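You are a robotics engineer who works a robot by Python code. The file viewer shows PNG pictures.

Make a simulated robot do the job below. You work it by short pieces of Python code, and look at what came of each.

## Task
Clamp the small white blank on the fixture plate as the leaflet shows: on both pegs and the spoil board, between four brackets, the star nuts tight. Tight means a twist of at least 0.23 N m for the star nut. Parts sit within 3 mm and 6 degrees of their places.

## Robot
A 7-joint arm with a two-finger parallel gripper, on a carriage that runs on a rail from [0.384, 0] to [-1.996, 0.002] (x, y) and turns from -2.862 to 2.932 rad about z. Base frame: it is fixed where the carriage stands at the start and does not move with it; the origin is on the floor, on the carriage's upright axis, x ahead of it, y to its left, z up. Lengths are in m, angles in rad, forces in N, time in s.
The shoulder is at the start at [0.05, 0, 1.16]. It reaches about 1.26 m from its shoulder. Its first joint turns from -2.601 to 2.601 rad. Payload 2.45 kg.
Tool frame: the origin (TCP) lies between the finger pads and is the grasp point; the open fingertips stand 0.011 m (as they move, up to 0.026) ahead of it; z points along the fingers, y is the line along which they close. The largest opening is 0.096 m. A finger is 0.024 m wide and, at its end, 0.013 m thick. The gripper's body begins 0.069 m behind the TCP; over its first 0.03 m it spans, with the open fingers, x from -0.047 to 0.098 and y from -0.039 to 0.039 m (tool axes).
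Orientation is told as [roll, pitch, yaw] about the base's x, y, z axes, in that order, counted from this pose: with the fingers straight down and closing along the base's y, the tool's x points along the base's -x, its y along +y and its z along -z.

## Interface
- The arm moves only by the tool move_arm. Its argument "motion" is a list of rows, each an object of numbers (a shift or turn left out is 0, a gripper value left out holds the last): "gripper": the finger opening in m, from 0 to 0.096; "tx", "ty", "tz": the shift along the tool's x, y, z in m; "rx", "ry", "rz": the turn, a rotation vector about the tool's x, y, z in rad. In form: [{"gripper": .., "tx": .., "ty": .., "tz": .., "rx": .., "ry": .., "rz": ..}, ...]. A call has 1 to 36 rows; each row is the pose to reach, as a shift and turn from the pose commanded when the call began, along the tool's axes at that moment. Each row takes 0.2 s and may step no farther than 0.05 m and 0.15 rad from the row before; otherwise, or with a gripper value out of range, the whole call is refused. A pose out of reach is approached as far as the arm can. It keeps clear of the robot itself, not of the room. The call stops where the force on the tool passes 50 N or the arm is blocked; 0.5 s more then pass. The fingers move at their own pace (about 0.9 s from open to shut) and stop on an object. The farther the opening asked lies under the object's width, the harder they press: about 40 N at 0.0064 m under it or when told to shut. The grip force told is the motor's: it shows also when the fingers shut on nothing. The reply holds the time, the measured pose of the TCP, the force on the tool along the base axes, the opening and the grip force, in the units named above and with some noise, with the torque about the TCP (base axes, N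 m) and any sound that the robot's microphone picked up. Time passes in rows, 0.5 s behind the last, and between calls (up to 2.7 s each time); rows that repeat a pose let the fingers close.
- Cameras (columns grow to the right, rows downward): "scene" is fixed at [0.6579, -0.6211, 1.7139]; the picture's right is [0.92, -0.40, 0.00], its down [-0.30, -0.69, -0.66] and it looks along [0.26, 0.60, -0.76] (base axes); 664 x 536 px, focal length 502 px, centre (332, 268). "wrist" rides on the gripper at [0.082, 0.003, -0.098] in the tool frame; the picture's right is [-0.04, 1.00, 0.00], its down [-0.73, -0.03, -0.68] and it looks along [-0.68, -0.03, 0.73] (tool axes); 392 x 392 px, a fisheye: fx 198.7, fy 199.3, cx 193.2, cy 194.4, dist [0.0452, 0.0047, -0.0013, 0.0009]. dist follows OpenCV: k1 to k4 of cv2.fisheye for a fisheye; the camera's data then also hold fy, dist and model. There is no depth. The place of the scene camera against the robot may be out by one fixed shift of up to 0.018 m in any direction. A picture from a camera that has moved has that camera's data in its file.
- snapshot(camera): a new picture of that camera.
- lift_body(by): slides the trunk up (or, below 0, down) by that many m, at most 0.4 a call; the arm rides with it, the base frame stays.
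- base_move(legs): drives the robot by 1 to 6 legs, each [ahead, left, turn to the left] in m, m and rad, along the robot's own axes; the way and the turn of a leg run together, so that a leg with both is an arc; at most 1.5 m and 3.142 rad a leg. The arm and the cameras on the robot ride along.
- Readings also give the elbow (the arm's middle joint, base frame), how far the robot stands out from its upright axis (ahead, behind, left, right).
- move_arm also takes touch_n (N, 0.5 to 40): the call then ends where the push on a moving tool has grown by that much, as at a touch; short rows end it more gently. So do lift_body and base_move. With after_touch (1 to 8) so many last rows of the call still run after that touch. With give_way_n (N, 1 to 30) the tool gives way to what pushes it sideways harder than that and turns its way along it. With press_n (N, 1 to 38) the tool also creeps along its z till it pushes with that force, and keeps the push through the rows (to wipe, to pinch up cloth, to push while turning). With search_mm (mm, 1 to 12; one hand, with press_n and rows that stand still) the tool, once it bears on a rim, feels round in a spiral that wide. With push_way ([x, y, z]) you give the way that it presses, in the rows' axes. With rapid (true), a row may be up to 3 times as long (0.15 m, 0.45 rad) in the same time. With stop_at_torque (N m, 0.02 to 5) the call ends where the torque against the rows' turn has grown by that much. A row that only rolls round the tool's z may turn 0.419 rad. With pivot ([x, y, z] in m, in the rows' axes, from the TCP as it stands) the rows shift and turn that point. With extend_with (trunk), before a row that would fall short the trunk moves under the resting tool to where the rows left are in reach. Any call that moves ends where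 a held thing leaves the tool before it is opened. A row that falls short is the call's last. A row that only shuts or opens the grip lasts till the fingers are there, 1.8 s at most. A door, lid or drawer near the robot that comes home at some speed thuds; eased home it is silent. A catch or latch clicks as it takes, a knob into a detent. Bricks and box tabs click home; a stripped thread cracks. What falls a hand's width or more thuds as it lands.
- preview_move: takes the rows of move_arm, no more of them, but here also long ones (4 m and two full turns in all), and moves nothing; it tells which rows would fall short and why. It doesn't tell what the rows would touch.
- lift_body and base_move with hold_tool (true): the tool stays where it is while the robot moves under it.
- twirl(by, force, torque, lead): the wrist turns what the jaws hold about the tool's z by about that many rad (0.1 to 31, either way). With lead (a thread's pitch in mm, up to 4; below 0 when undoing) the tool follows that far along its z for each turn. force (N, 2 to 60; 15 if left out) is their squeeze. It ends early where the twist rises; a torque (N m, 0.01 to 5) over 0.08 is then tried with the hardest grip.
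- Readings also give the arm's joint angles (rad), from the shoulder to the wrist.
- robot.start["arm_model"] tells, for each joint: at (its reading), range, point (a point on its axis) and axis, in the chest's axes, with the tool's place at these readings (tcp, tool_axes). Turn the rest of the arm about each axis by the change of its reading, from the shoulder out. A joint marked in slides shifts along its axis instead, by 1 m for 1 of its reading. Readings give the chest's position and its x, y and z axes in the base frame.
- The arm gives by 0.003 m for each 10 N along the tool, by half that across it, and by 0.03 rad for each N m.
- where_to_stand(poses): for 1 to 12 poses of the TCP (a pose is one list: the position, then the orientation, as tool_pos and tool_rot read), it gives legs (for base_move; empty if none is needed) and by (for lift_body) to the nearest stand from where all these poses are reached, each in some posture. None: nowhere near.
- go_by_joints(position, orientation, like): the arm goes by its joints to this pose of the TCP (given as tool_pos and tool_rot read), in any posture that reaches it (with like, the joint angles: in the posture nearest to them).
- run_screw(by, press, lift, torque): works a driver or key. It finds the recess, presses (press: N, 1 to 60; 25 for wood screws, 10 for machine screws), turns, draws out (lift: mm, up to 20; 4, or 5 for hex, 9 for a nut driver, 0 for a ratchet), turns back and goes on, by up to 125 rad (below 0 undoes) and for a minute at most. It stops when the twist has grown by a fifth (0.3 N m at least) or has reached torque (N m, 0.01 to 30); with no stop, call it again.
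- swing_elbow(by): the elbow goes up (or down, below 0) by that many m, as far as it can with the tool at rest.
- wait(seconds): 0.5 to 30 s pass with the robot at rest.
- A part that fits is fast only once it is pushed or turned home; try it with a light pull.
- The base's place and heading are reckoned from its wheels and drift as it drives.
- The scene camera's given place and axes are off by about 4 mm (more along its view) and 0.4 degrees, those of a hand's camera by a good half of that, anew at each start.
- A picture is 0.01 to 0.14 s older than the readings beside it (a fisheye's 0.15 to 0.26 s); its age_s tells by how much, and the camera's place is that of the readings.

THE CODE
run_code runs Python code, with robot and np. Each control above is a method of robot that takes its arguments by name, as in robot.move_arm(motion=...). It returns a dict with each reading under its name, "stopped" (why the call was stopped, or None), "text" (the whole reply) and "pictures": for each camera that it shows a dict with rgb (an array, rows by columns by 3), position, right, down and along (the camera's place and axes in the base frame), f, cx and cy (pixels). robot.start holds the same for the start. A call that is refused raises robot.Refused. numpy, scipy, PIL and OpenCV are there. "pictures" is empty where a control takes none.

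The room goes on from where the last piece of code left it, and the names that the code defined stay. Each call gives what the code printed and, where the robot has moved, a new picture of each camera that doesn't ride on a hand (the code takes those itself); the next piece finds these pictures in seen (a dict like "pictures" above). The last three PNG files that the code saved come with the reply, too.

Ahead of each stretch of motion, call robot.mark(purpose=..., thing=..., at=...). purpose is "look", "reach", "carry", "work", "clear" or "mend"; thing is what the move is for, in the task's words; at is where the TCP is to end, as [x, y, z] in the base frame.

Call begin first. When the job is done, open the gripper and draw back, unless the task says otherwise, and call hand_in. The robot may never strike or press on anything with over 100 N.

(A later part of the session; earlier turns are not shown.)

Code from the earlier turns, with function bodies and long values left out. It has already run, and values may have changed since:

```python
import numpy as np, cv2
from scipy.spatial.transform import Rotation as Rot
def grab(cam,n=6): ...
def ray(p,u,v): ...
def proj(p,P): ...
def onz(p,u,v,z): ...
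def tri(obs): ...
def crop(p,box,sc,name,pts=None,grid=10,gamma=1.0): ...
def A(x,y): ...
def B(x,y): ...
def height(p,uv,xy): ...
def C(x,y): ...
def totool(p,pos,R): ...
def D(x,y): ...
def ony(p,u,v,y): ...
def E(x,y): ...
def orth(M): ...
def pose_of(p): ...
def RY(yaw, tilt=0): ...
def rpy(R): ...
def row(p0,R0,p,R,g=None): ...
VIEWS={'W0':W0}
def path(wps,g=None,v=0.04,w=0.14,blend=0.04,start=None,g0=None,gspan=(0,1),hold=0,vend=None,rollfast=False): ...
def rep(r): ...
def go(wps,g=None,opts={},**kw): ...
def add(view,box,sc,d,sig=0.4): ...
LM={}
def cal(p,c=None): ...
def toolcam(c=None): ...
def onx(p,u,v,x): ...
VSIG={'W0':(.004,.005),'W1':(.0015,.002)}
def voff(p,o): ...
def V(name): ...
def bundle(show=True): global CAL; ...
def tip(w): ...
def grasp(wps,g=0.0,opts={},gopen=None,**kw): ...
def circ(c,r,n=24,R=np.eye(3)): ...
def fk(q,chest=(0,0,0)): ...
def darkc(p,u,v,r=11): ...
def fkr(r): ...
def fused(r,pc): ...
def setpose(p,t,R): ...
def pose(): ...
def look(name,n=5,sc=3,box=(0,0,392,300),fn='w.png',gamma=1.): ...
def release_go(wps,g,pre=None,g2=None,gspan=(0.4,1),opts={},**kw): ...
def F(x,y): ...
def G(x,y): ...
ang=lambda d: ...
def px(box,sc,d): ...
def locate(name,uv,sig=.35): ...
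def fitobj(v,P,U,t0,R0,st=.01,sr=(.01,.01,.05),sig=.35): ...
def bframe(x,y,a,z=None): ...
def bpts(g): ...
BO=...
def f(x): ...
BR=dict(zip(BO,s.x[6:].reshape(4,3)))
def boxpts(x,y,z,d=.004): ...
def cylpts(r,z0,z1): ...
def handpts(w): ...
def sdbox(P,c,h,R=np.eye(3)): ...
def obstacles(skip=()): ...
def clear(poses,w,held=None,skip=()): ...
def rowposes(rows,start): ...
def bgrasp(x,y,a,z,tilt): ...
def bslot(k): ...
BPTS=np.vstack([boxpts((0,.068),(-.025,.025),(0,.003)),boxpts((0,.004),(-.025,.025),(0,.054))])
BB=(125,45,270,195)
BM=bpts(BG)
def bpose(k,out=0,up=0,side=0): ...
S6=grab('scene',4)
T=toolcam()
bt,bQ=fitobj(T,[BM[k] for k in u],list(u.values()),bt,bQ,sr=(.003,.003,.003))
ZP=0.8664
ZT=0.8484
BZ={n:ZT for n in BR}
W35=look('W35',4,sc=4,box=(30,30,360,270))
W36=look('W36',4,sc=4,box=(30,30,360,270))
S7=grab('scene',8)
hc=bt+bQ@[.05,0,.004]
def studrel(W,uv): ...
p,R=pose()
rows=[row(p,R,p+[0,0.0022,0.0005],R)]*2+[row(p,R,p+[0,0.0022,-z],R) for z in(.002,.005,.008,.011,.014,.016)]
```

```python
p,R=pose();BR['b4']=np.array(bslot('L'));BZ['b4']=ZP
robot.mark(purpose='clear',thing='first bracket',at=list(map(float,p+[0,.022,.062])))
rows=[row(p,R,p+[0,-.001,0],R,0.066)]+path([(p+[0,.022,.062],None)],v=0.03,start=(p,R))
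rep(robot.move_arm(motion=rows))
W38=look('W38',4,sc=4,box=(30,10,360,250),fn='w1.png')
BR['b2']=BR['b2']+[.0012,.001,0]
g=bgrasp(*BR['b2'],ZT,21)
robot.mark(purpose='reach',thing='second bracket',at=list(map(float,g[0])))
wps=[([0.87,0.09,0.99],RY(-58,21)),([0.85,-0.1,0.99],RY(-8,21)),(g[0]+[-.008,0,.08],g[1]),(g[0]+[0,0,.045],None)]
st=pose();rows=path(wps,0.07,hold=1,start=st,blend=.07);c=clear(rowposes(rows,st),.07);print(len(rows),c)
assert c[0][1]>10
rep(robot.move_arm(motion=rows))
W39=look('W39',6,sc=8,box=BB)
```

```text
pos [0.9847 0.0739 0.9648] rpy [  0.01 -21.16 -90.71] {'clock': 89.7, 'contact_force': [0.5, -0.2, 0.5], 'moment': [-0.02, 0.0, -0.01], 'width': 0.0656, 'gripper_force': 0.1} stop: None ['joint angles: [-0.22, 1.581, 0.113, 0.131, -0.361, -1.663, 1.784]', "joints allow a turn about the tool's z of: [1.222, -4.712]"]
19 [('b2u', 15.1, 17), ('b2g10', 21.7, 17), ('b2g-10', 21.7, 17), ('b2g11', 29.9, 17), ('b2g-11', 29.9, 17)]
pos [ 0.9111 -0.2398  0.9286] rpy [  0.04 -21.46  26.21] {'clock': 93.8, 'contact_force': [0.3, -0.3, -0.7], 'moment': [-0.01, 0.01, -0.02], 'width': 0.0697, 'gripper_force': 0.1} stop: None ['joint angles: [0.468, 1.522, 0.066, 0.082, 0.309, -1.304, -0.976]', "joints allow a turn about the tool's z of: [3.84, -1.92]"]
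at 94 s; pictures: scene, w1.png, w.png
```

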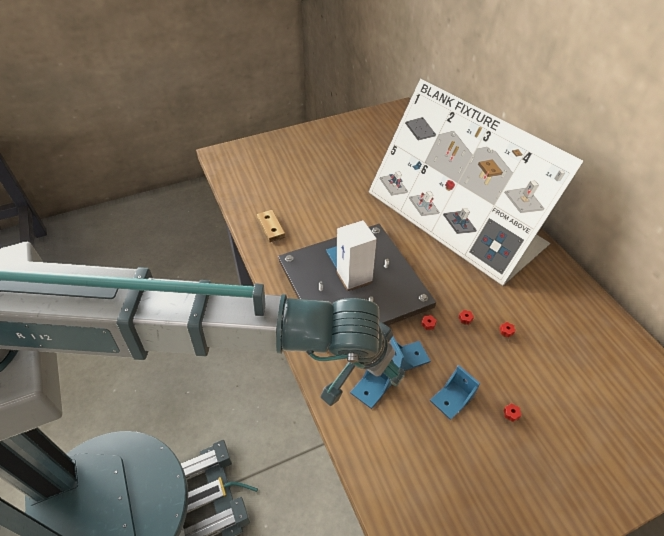

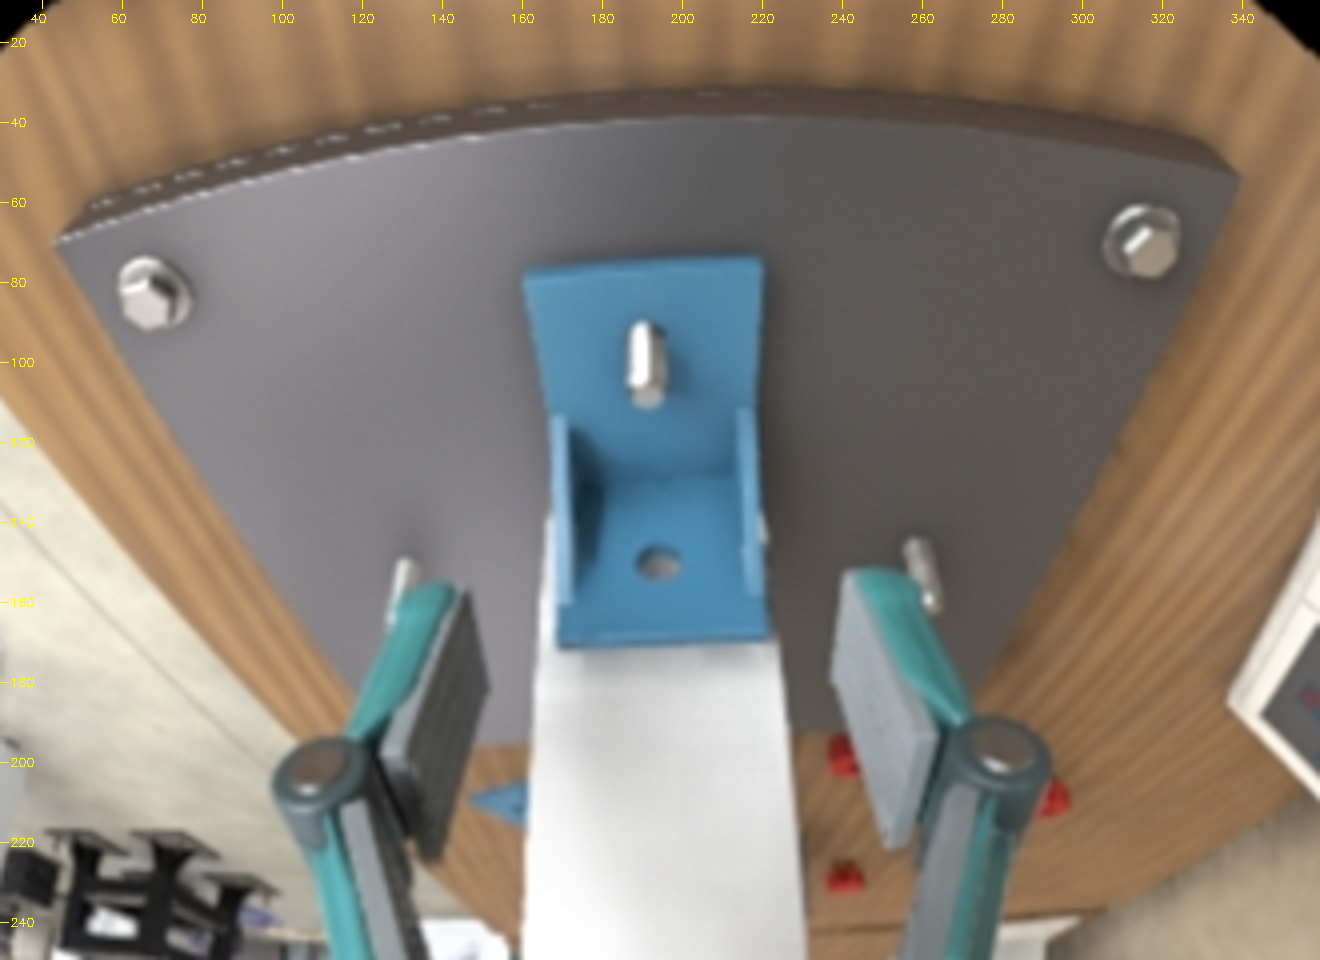

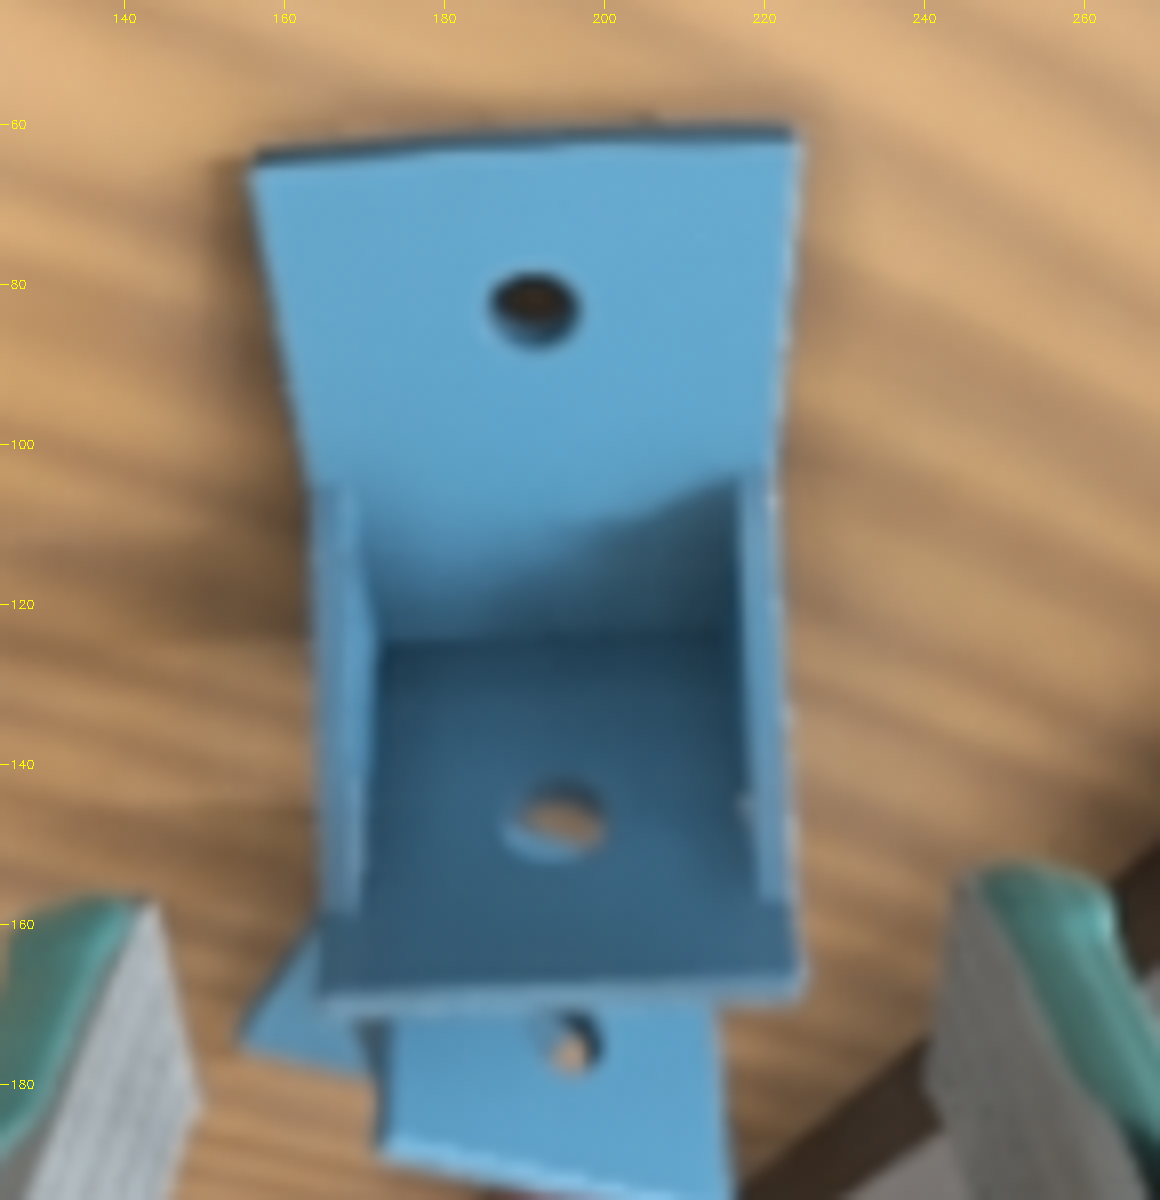

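```python
u=px(BB,8,dict(fp=(247,173),fm=(804,141),fbp=(254,151),fbm=(797,121),h=(535,312),ip=(318,995),im=(807,969),tp=(323,1024),tm=(801,998)))
t,Q=bframe(*BR['b2'])
t,Q=fitobj(cal(W39),[BM[k] for k in u],list(u.values()),t,Q,st=(.01,.01,.001),sr=(.002,.002,.03))
BR['b2']=np.array([t[0],t[1],ang(Q[:,0])]);print(BR['b2'])
g=bgrasp(*BR['b2'],ZT,21)
grasp([(g[0]+[0,0,.03],g[1]),g],v=0.018,blend=0.01)
W40=look('W40',6,sc=6,box=(100,50,290,250))
```

```text
fit [ 0.9349 -0.2282  0.8458] rot deg [ 0.03 -0.    0.19] res [ 0.3 -0.5 -0.5  0.   0.  -0.2 -0.3  0.1 -0.2 -0.3  0.1  0.3  0.   1.2  0.3 -0.8  0.3  0.2]
[   0.9349   -0.2282 -153.2564]
pos [ 0.9133 -0.2395  0.8856] rpy [  0.12 -20.75  26.67] {'clock': 96.3, 'contact_force': [0.0, -0.5, 0.1], 'moment': [-0.04, 0.0, 0.03], 'width': 0.0504, 'gripper_force': 39.2} stop: None ['mean force: [0.15, 0.04, 0.09]', 'joint angles: [0.463, 1.454, 0.07, 0.086, 0.305, -1.248, -0.998]', "joints allow a turn about the tool's z of: [4.014, -1.92]"]
at 96 s; pictures: scene, w.png
```

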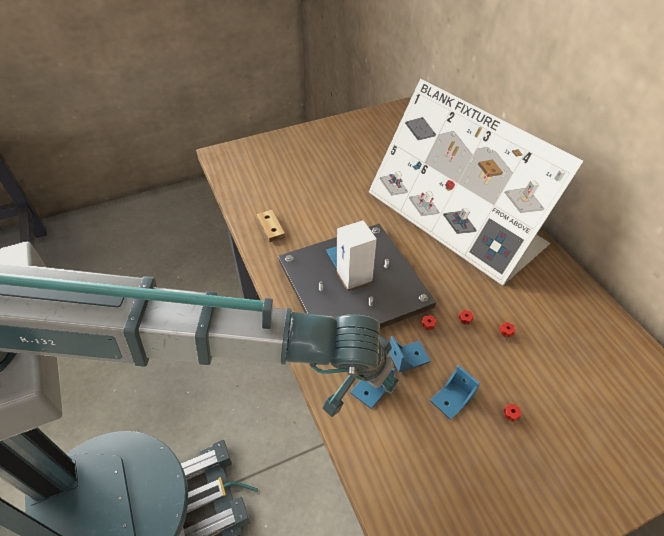

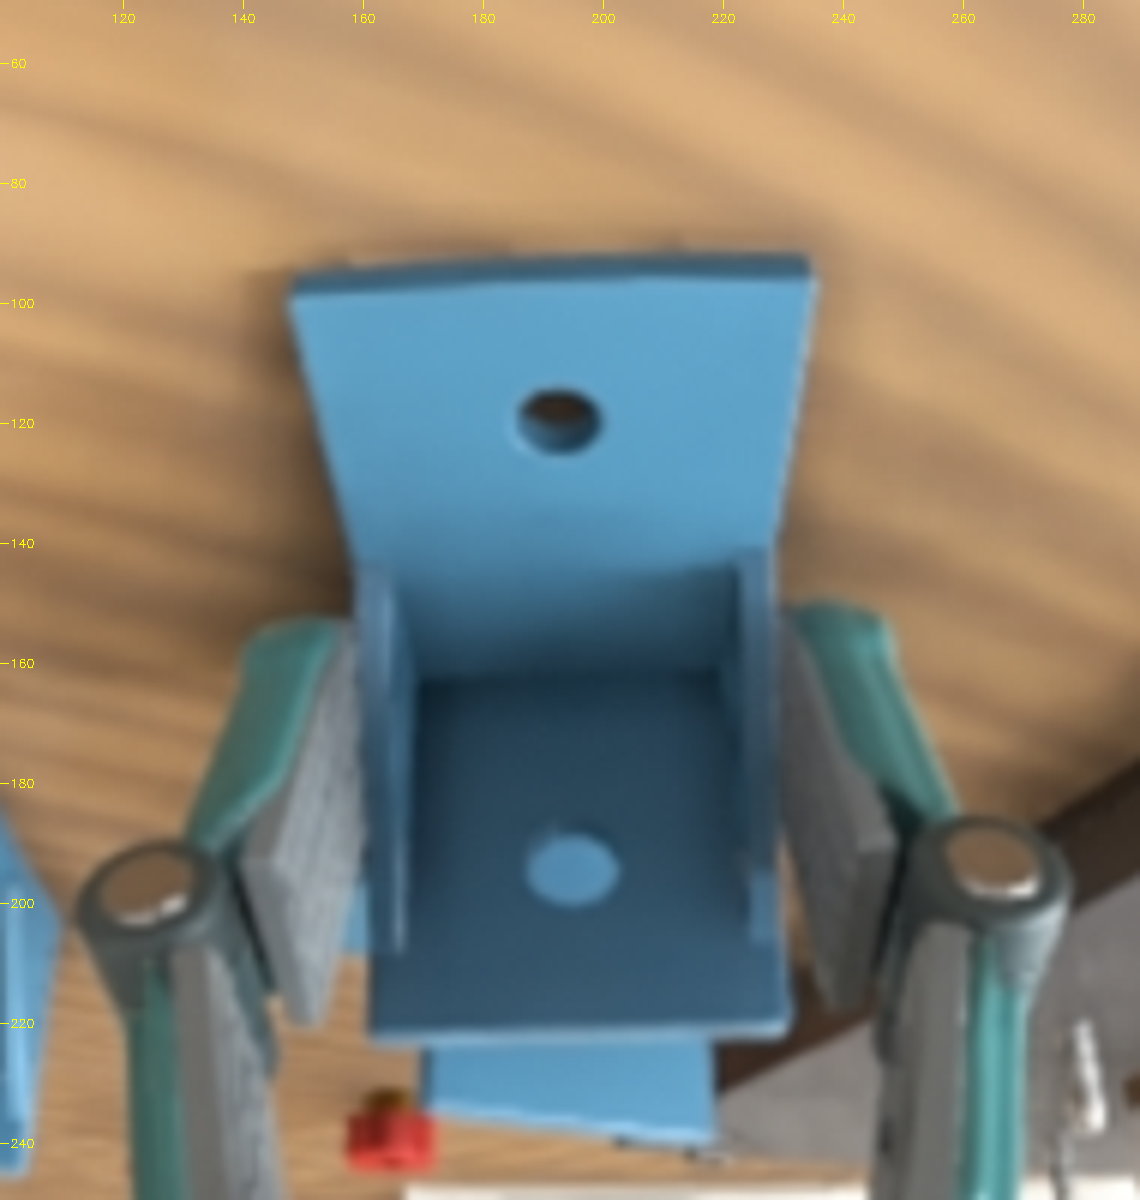

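```python
p,R=pose_of(W40);t,Q=bframe(*BR['b2'])
u=px((100,50),6,dict(fp=(285,298),fm=(821,279),fbp=(295,270),fbm=(811,252),h=(559,422),tp=(366,1049),tm=(790,1037),ip=(367,1029),im=(793,1016)))
bt,bQ=fitobj(T,[BM[k] for k in u],list(u.values()),R.T@(t-p),R.T@Q,sr=(.004,.004,.008))
held=bt+BPTS@bQ.T
h=bpose('N',.006,.038)
robot.mark(purpose='carry',thing='second bracket',at=list(map(float,bpose('N')[0])))
wps=[(p+[-0.01,0.0,.072],None),(h[0]+[-.04,-.01,.012],h[1]),h]
st=pose();rows=path(wps,None,hold=2,start=st,blend=.05,v=.035);c=clear(rowposes(rows,st)[1:],.05,held,skip=('b2',));print(len(rows),c)
assert c[0][1]>5
rep(robot.move_arm(motion=rows))
W41=look('W41',6,sc=4,box=(30,30,360,270))
```

```text
fit [-0.009  -0.0002  0.0429] rot deg [ 0.01 -0.01 -0.3 ] res [ 0.5 -0.3 -0.4 -0.3 -0.3  0.3  0.2  0.2 -0.1 -0.4  1.  -0.7 -0.5 -0.6 -0.2  0.9 -0.2  1.1]
14 [('blank', 6.4, 10), ('b4u', 12.2, 10), ('b4g10', 12.2, 10), ('b4g11', 13.6, 10), ('studN', 15.4, 10)]
pos [ 0.9234 -0.0043  0.9421] rpy [  0.   -20.57   0.56] {'clock': 99.3, 'contact_force': [0.2, -0.3, -2.7], 'moment': [-0.02, 0.03, -0.01], 'width': 0.0504, 'gripper_force': 38.7} stop: None ['mean force: [0.19, -0.2, -2.55]', 'joint angles: [0.007, 1.545, 0.037, 0.052, 0.007, -1.185, -0.019]', "joints allow a turn about the tool's z of: [2.967, -2.967]"]
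at 99 s; pictures: scene, w.png
```

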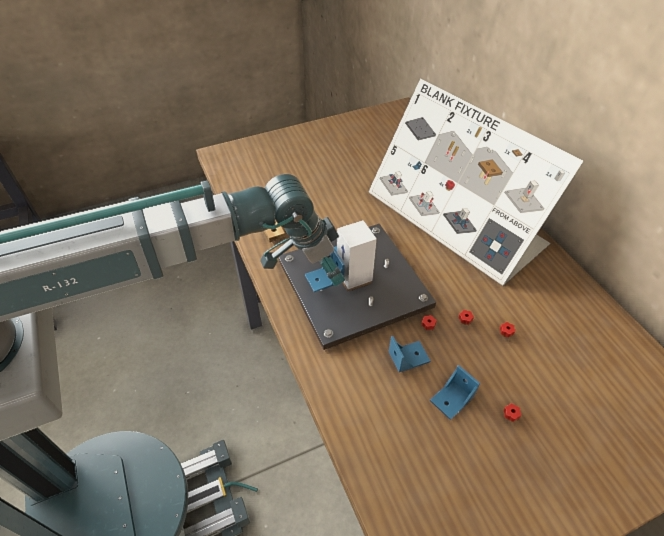

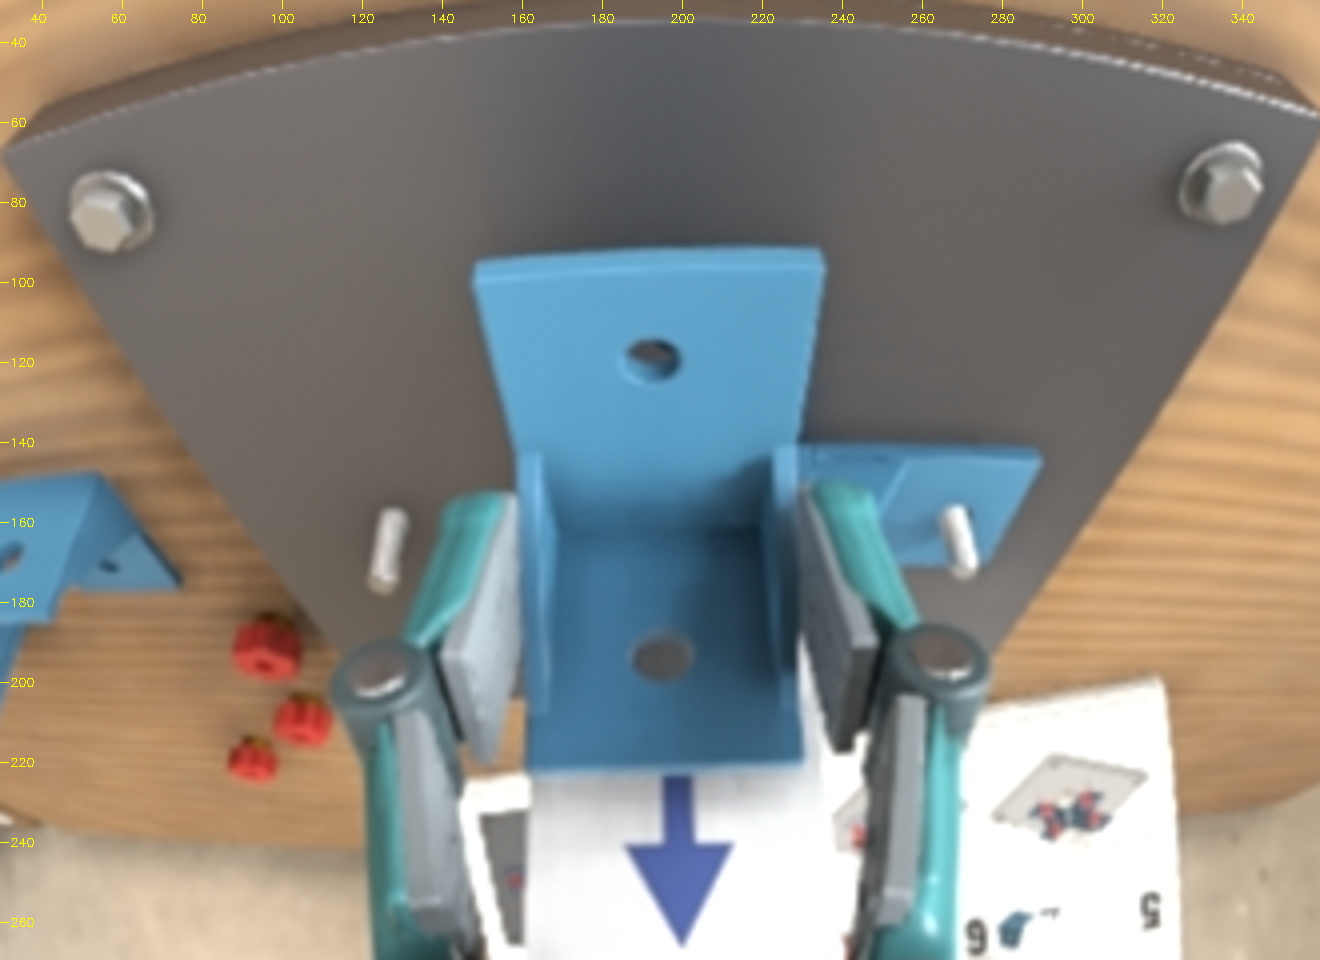

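```python
d=dict(boltNR=(102,226),boltNL=(1236,191),studR=(382,587),studL=(964,573),cNR=(4,151),nut1=(264,665))
add('W41',(30,30),4,d,.4);VSIG['W41']=(.0006,.001)
bundle(('stud','nut'))
T=toolcam();ZP=LM['cNL'][2];ZT=ZP-.019
bt,bQ=fitobj(T,[BM[k] for k in u],list(u.values()),bt,bQ,sr=(.002,.002,.004))
t,R=locate('W41',px((30,30),4,d))
print('hole',t+R@(bt+bQ@[.05,0,0]),'bracket rot',Rot.from_matrix(R@bQ).as_euler('xyz',degrees=True))
h=bpose('N',.0008,.028)
go([h],v=0.006,start=(t,R),hold=2)
W42=look('W42',6,sc=4,box=(30,30,360,270))
```

```text
cal [ 1.8 -1.5 -1.1 -3.2  2.1 -3.1 -4.1 -4.6  6.1 -3.7  2.8 -4.8] 
sd [0.6 0.2 1.2 1.3 1.4 1.6 3.4 2.7 3.7 3.  3.3 2.2] rms 0.7580989700340471
nut1 [ 1.0748 -0.1672  0.8683] [0.7 0.9 1.4] maxerr 0.3
nut2 [ 1.1533 -0.1866  0.8683] [0.8 1.  1.4] maxerr 0.3
nut3 [ 1.2127 -0.2466  0.8685] [1.  1.1 1.4] maxerr 0.3
studF [ 1.0636 -0.0007  0.8917] [0.4 0.6 1.3] maxerr 0.6
studL [0.984  0.0791 0.8918] [0.3 0.5 1.2] maxerr 0.9
studN [ 0.904  -0.0008  0.8917] [0.3 0.5 1.2] maxerr 0.6
studR [ 0.9838 -0.0807  0.8918] [0.4 0.6 1.3] maxerr 0.6
fit [-0.0072 -0.0002  0.0415] rot deg [ 0.02 -0.01  0.02] res [ 0.5 -0.3 -0.4 -0.3 -0.2  0.3  0.2  0.2 -0.1 -0.4  0.9 -0.7 -0.5 -0.6 -0.2  0.9 -0.2  1.1]
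locate [ 0.9224 -0.0046  0.942 ] [  0.01 -20.49   0.46] shift mm [-0.9 -0.3 -0.1] res [-0.1 -0.6 -0.7  1.2  0.1 -0.4  0.9 -0.5 -0.9  0.1  0.4 -0. ]
hole [ 0.8937 -0.0048  0.9059] bracket rot [   0.1253   -0.2916 -179.7805]
pos [0.9318 0.001  0.9322] rpy [  0.29 -21.11   0.01] {'clock': 100.7, 'contact_force': [-1.6, -0.3, -2.4], 'moment': [-0.01, 0.06, -0.01], 'width': 0.0504, 'gripper_force': 38.8} stop: None ['mean force: [-0.82, -0.09, -2.52]', 'joint angles: [-0.002, 1.525, 0.04, 0.056, 0.005, -1.157, -0.003]', "joints allow a turn about the tool's z of: [2.967, -2.967]"]
at 101 s; pictures: scene, w.png
```

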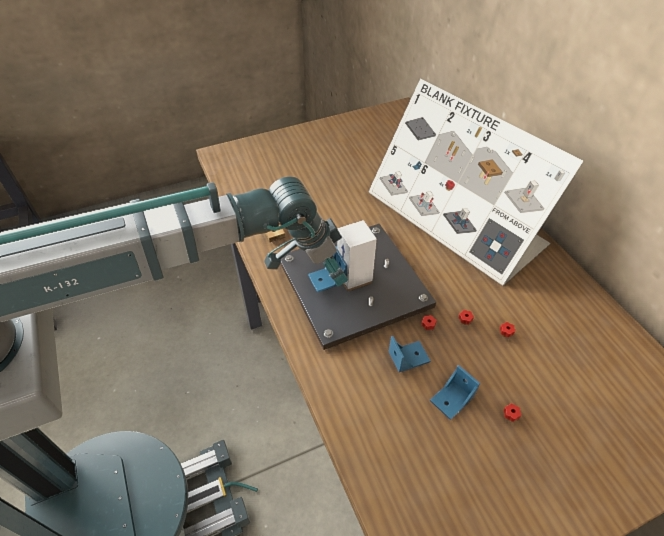

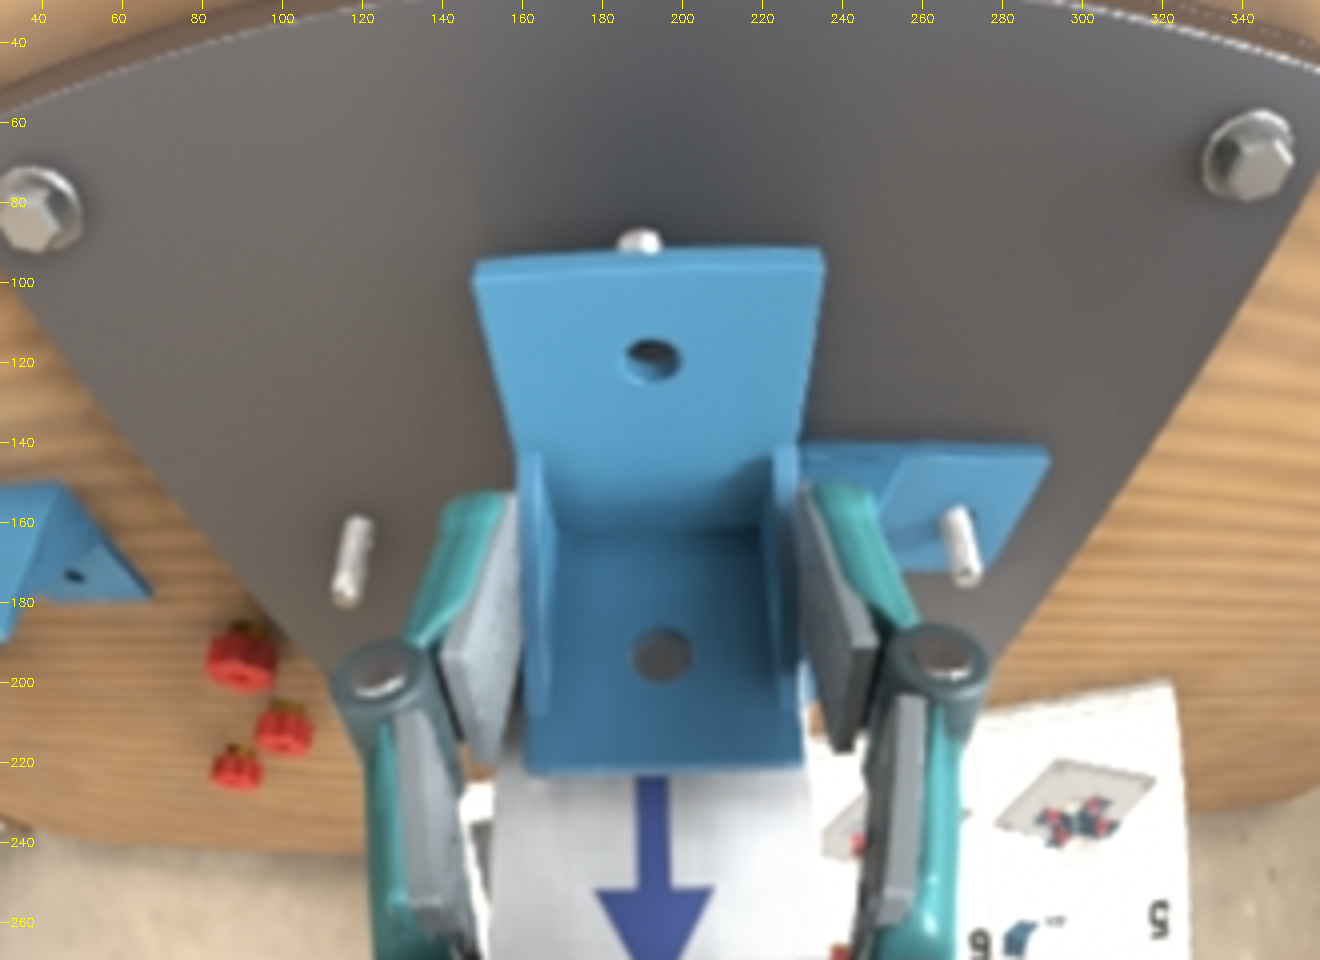

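```python
d=dict(boltNR=(28,227),boltNL=(1264,163),studR=(345,600),studL=(969,581))
add('W42',(30,30),4,d,.4);VSIG['W42']=(.0006,.001)
t,R=locate('W42',px((30,30),4,d))
def lower_bracket(k,t,R,out=.0007,bias=.0018):
    hole=t+R@(bt+bQ@[.05,0,0]);a=np.radians(bslot(k)[2]);o=np.array([np.cos(a),np.sin(a),0])
    dl=LM['stud'+k]+o*out-hole;dl[2]=0;H=hole[2]-ZP
    print('hole',hole,'shift',dl,'height',H,'rot',Rot.from_matrix(R@bQ).as_euler('xyz',degrees=True))
    rows=[row(t,R,t+dl+[0,0,-.0005],R),row(t,R,t+dl+[0,0,-.001],R)]
    for z in np.arange(H-.004,-.0075,-.004):
        rows.append(row(t,R,t+dl+o*bias*np.clip((.021-z)/.005,0,1)+[0,0,z-H],R))
    r=rep(robot.move_arm(motion=rows,touch_n=8));print('left to go',pose()[0][2]-(t[2]-H));return r
lower_bracket('N',t,R)
W43=look('W43',4,sc=4,box=(30,30,360,270))
```

```text
locate [0.9331 0.0008 0.9313] [  0.32 -21.06  -0.18] shift mm [ 1.3 -0.2 -0.9] res [-0.6 -0.5 -0.5  1.2  0.1 -0.1  0.6 -0.8]
hole [0.9047 0.001  0.8949] shift [-0.0014 -0.0019  0.    ] height 0.027275961933803328 rot [ -0.1627   0.2803 179.6916]
pos [ 0.9308 -0.0007  0.9056] rpy [  0.11 -21.43   0.08] {'clock': 103.4, 'contact_force': [3.2, -1.5, -1.6], 'moment': [-0.12, -0.16, 0.01], 'width': 0.0504, 'gripper_force': 39.2} stop: stopped in row 10: the force on the tool changed by as much as was asked; the commanded pose now lies on the row's line, as far along as the tool got ['joint angles: [0.0, 1.477, 0.04, 0.056, 0.003, -1.103, -0.005]', "joints allow a turn about the tool's z of: [2.967, -2.967]", "stopped in row 10: the force on the tool changed by as much as was asked; the commanded pose now lies on the row's line, as far along as the tool got"]
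left to go 0.0015441952798425085
at 103 s; pictures: scene, w.png
```

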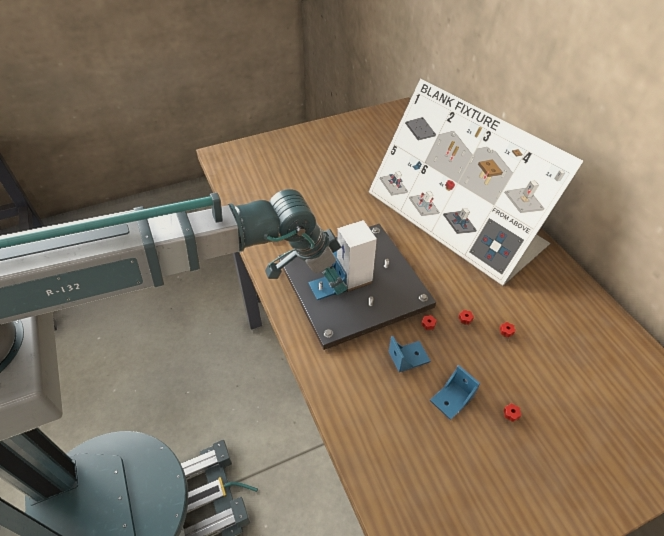

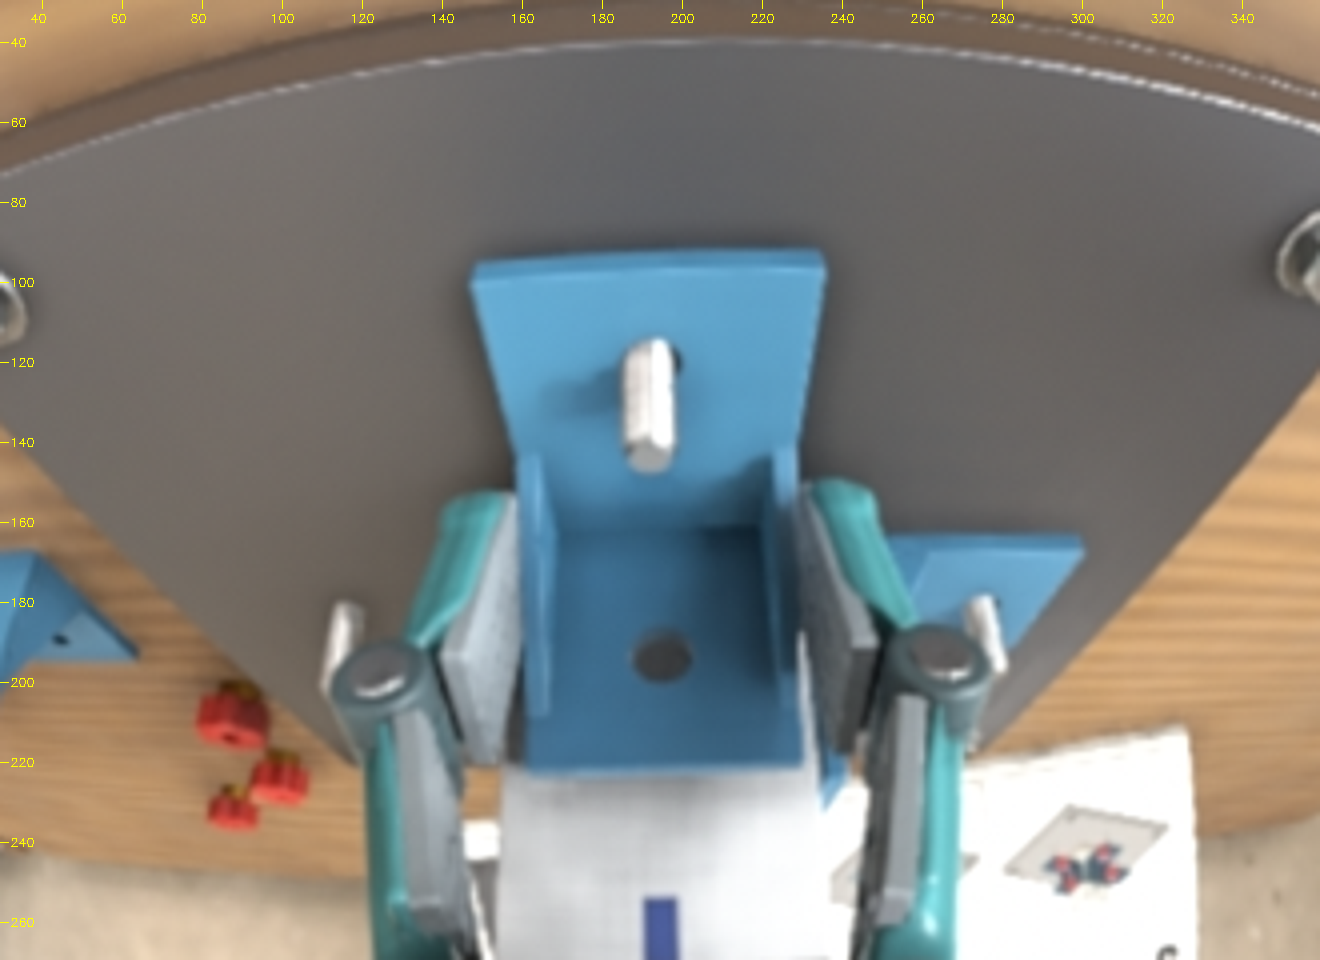

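```python
add('S',(340,300),6,{n+k:q for n,o in BO.items() for k,q in o.items() if k in('fp','fm','h','tp','tm')},.4)
add('W31',BB,8,dict(b4fp=(301,152),b4fm=(874,134),b4h=(589,303),b4tp=(367,1027),b4tm=(857,1003)),.4)
add('W39',BB,8,dict(b2fp=(247,173),b2fm=(804,141),b2h=(535,312),b2tp=(323,1024),b2tm=(801,998)),.4)
for n in VIEWS:
    if n not in VSIG and n!='S': VSIG[n]=(.0006,.001)
bundle(('stud','nut','b4h','b2h','cNL'));T=toolcam();ZP=LM['cNL'][2];ZT=ZP-.019;SV=V('S')
for n in('b1','b3'):
    t,Q=bframe(*BR[n]);t,Q=fitobj(SV,[BM[k] for k in BO[n]],[C(*q) for q in BO[n].values()],t,Q,st=(.01,.01,.0002),sr=(.001,.001,.05));BR[n]=np.array([t[0],t[1],ang(Q[:,0])])
p,R=pose();BR['b2']=np.array(bslot('N'));BZ['b2']=ZP
robot.mark(purpose='clear',thing='second bracket',at=list(map(float,p+[-.022,0,.062])))
rows=[row(p,R,p+[.001,0,0],R,0.066)]+path([(p+[-.022,0,.062],None)],v=0.03,start=(p,R))
rep(robot.move_arm(motion=rows))
W44=look('W44',4,sc=4,box=(30,10,360,250),fn='w1.png')
g=bgrasp(*BR['b1'],ZT,-24)
robot.mark(purpose='reach',thing='third bracket',at=list(map(float,g[0])))
wps=[([0.91,-0.12,0.985],RY(-2,4)),(g[0]+[0,0,.085],RY(-4,-20)),(g[0]+[0,0,.045],g[1])]
st=pose();rows=path(wps,0.07,hold=1,start=st,blend=.05);c=clear(rowposes(rows,st),.07);print(len(rows),c)
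assert c[0][1]>10
rep(robot.move_arm(motion=rows))
W45=look('W45',6,sc=6,box=(100,80,290,280))
```

```text
cal [ 1.5 -1.4 -0.5 -2.5  2.4 -2.5 -4.5 -4.6  5.6 -3.7  2.8 -5.2] 
sd [0.5 0.2 1.1 1.2 1.4 1.4 2.9 2.2 3.5 2.8 3.2 1.6] rms 0.7416930724620915
b2h [ 0.8892 -0.2508  0.8499] [1.5 1.1 3.2] maxerr 0.1
b4h [ 0.8477 -0.3654  0.8505] [0.9 0.6 2. ] maxerr 0.0
cNL [0.854  0.1295 0.8672] [0.4 0.6 1.1] maxerr 0.1
nut1 [ 1.0746 -0.1674  0.8678] [0.6 0.7 1.2] maxerr 0.3
nut2 [ 1.1531 -0.1869  0.8677] [0.8 0.8 1.2] maxerr 0.3
nut3 [ 1.2125 -0.2469  0.8679] [0.9 0.9 1.3] maxerr 0.4
studF [ 1.0634 -0.001   0.8912] [0.3 0.4 1.1] maxerr 0.6
studL [0.984  0.0788 0.8914] [0.3 0.4 1.1] maxerr 0.9
studN [ 0.9039 -0.0011  0.8913] [0.3 0.4 1.1] maxerr 0.7
studR [ 0.9837 -0.0809  0.8913] [0.3 0.4 1.1] maxerr 0.6
fit [ 0.9698 -0.2114  0.8482] rot deg [-0.    0.01 -0.14] res [ 0.5 -0.3 -0.1 -0.4  0.2 -0.3 -0.   0.4 -0.2  0.2  0.1  0.3 -0.5 -0.1]
fit [ 1.063  -0.3159  0.8482] rot deg [0.   0.   0.19] res [-0.2 -0.1 -0.1  0.1  0.   0.1 -0.  -0.1  0.2 -0.1]
pos [ 0.9058 -0.0016  0.966 ] rpy [  0.38 -20.93  -0.01] {'clock': 105.4, 'contact_force': [-0.1, 0.1, 0.0], 'moment': [-0.03, 0.02, 0.02], 'width': 0.0663, 'gripper_force': 0.1} stop: None ['joint angles: [0.003, 1.587, 0.028, 0.042, 0.009, -1.222, -0.007]', "joints allow a turn about the tool's z of: [2.967, -2.967]"]
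10 [('b1u', 15.1, 8), ('b1g-10', 21.3, 8), ('b1g10', 21.3, 8), ('blank', 29.0, 2), ('b1g11', 29.1, 8)]
pos [ 0.9965 -0.2131  0.9313] rpy [ 0.1  23.83 -4.64] {'clock': 107.8, 'contact_force': [-0.6, 0.8, 0.0], 'moment': [-0.01, 0.0, -0.04], 'width': 0.0696, 'gripper_force': 0.0} stop: None ['joint angles: [0.272, 1.534, 0.171, 0.185, -0.082, -1.941, -0.206]', "joints allow a turn about the tool's z of: [3.142, -2.793]"]
at 108 s; pictures: scene, w1.png, w.png
```

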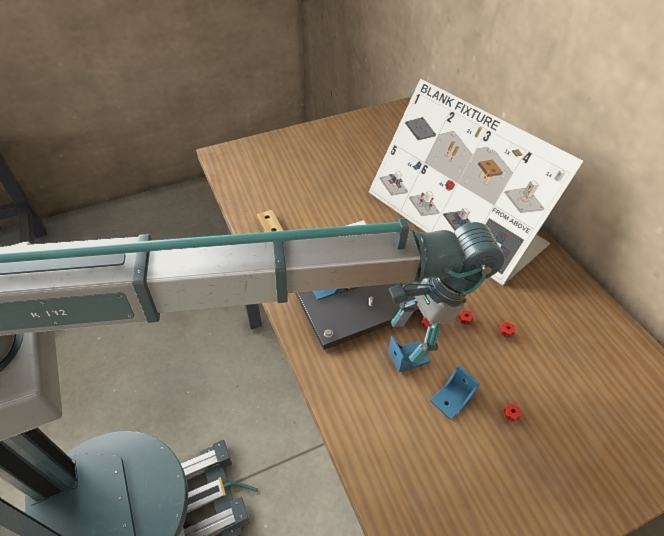

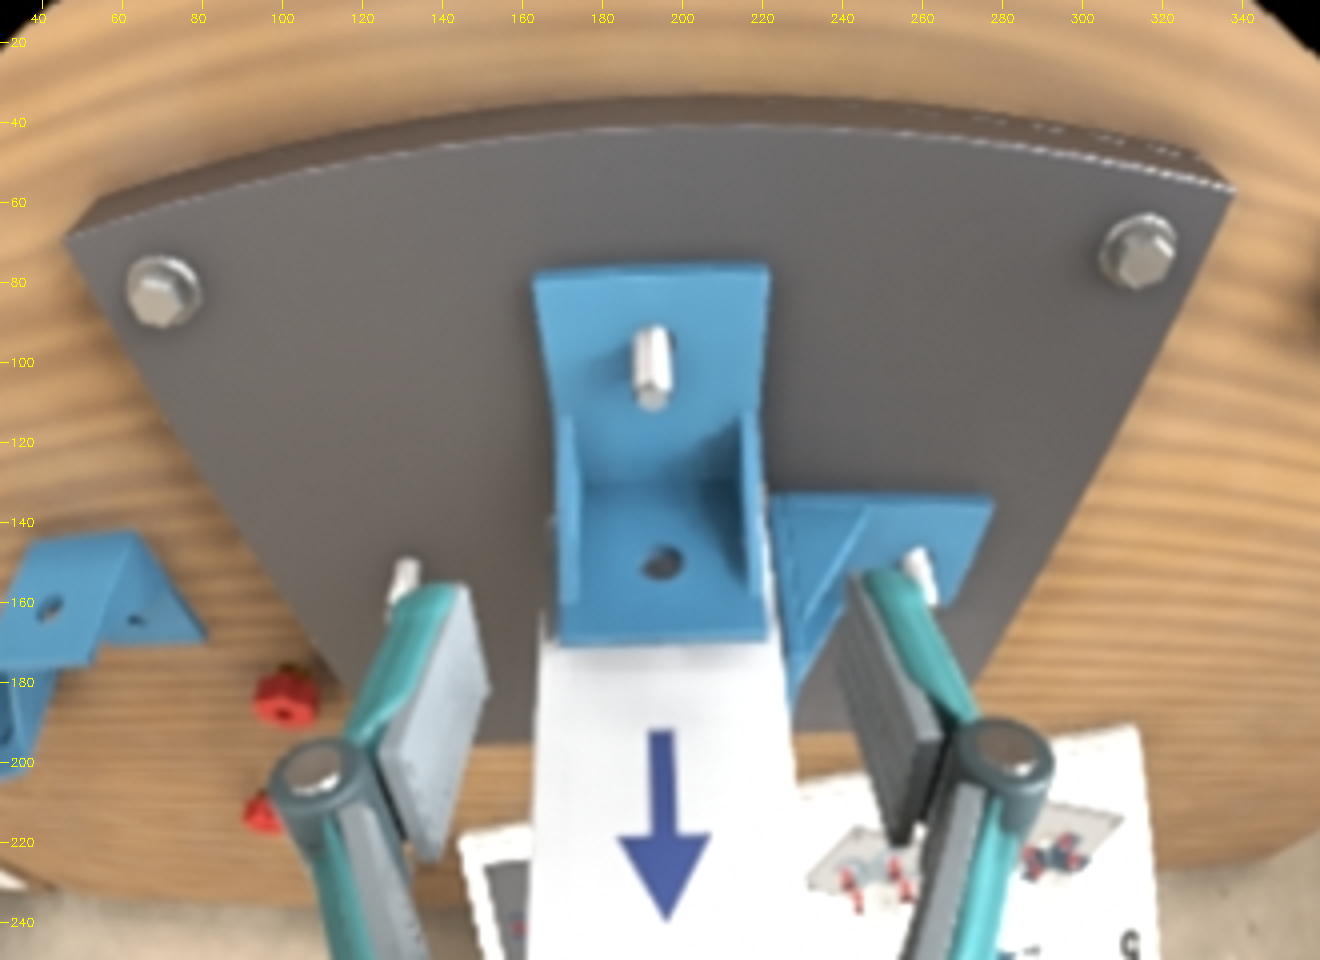

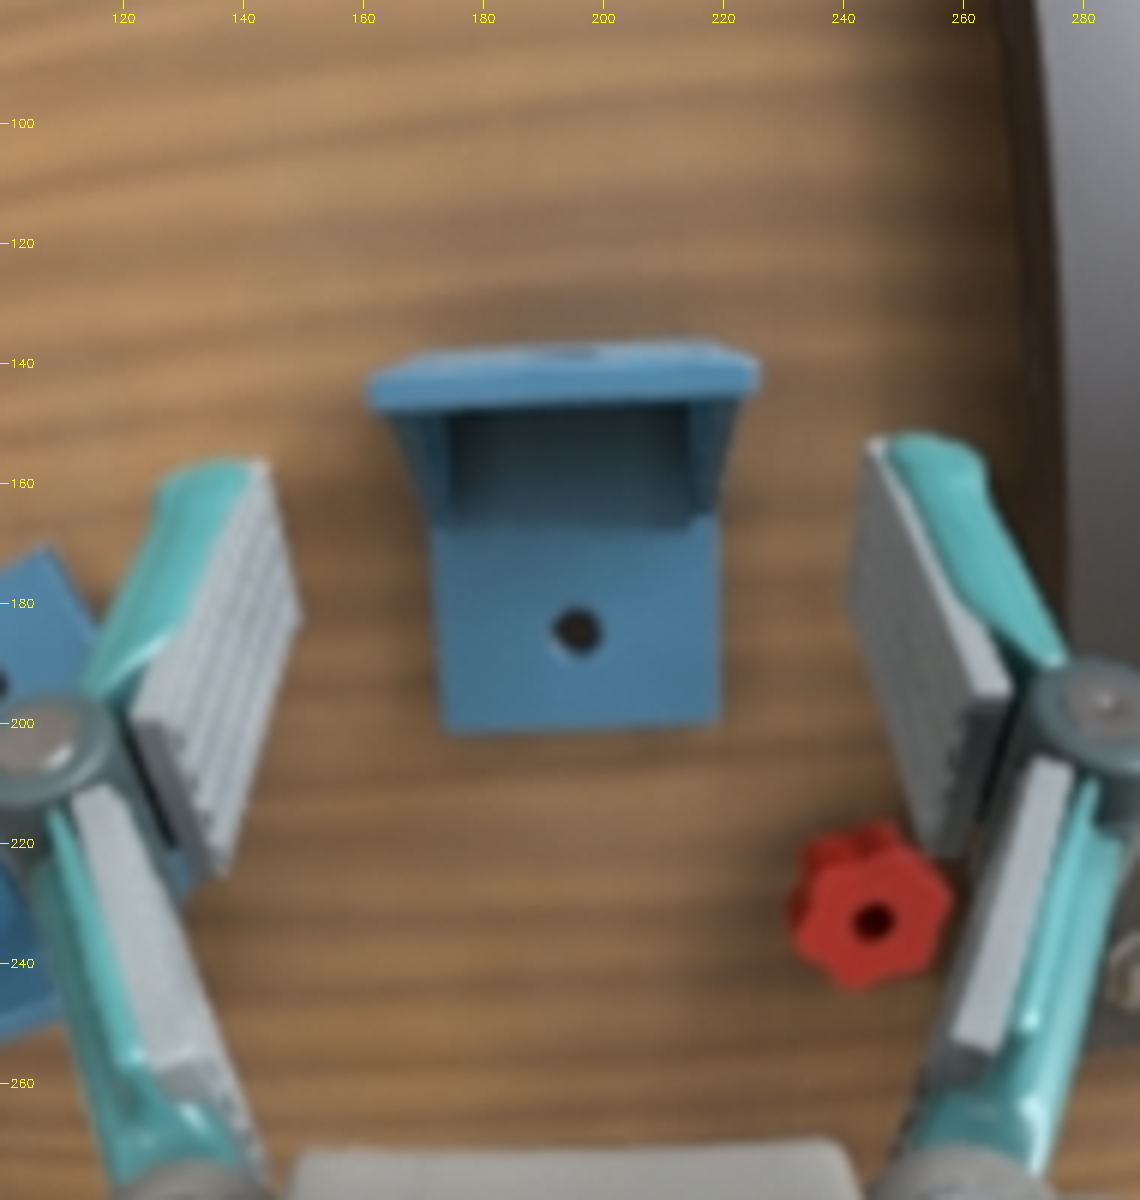

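```python
d=dict(fm=(443,735),fp=(721,722),h=(577,632),im=(366,411),ip=(760,393),tm=(365,381),tp=(761,361))
add('W45',(100,80),6,{'b1'+k:q for k,q in d.items()},.4);add('W45',(100,80),6,dict(nut1=(874,921)),.3);VSIG['W45']=(.0006,.001)
u=px((100,80),6,d)
t,Q=bframe(*BR['b1'])
t,Q=fitobj(cal(W45),[BM[k] for k in u],list(u.values()),t,Q,st=(.01,.01,.001),sr=(.002,.002,.03))
BR['b1']=np.array([t[0],t[1],ang(Q[:,0])]);print(BR['b1'])
g=bgrasp(*BR['b1'],ZT,-24)
grasp([(g[0]+[0,0,.03],g[1]),g],v=0.018,blend=0.01)
W46=look('W46',6,sc=7,box=(110,110,290,275))
```

```text
fit [ 0.9684 -0.2113  0.8487] rot deg [-0.03  0.12  0.56] res [ 0.4  0.1 -0.3  0.5  0.2  0.5  0.4 -0.2 -0.2 -0.2  0.1 -0.4 -0.5 -0.1]
[ 0.9684 -0.2113 -3.996 ]
pos [ 0.9928 -0.2135  0.8849] rpy [-0.43 23.94 -4.39] {'clock': 110.3, 'contact_force': [-0.1, 0.1, -0.3], 'moment': [0.04, -0.01, -0.02], 'width': 0.0499, 'gripper_force': 39.3} stop: None ['mean force: [0.0, 0.01, -0.14]', 'joint angles: [0.271, 1.477, 0.171, 0.185, -0.091, -1.885, -0.208]', "joints allow a turn about the tool's z of: [3.142, -2.793]"]
at 110 s; pictures: scene, w.png
```

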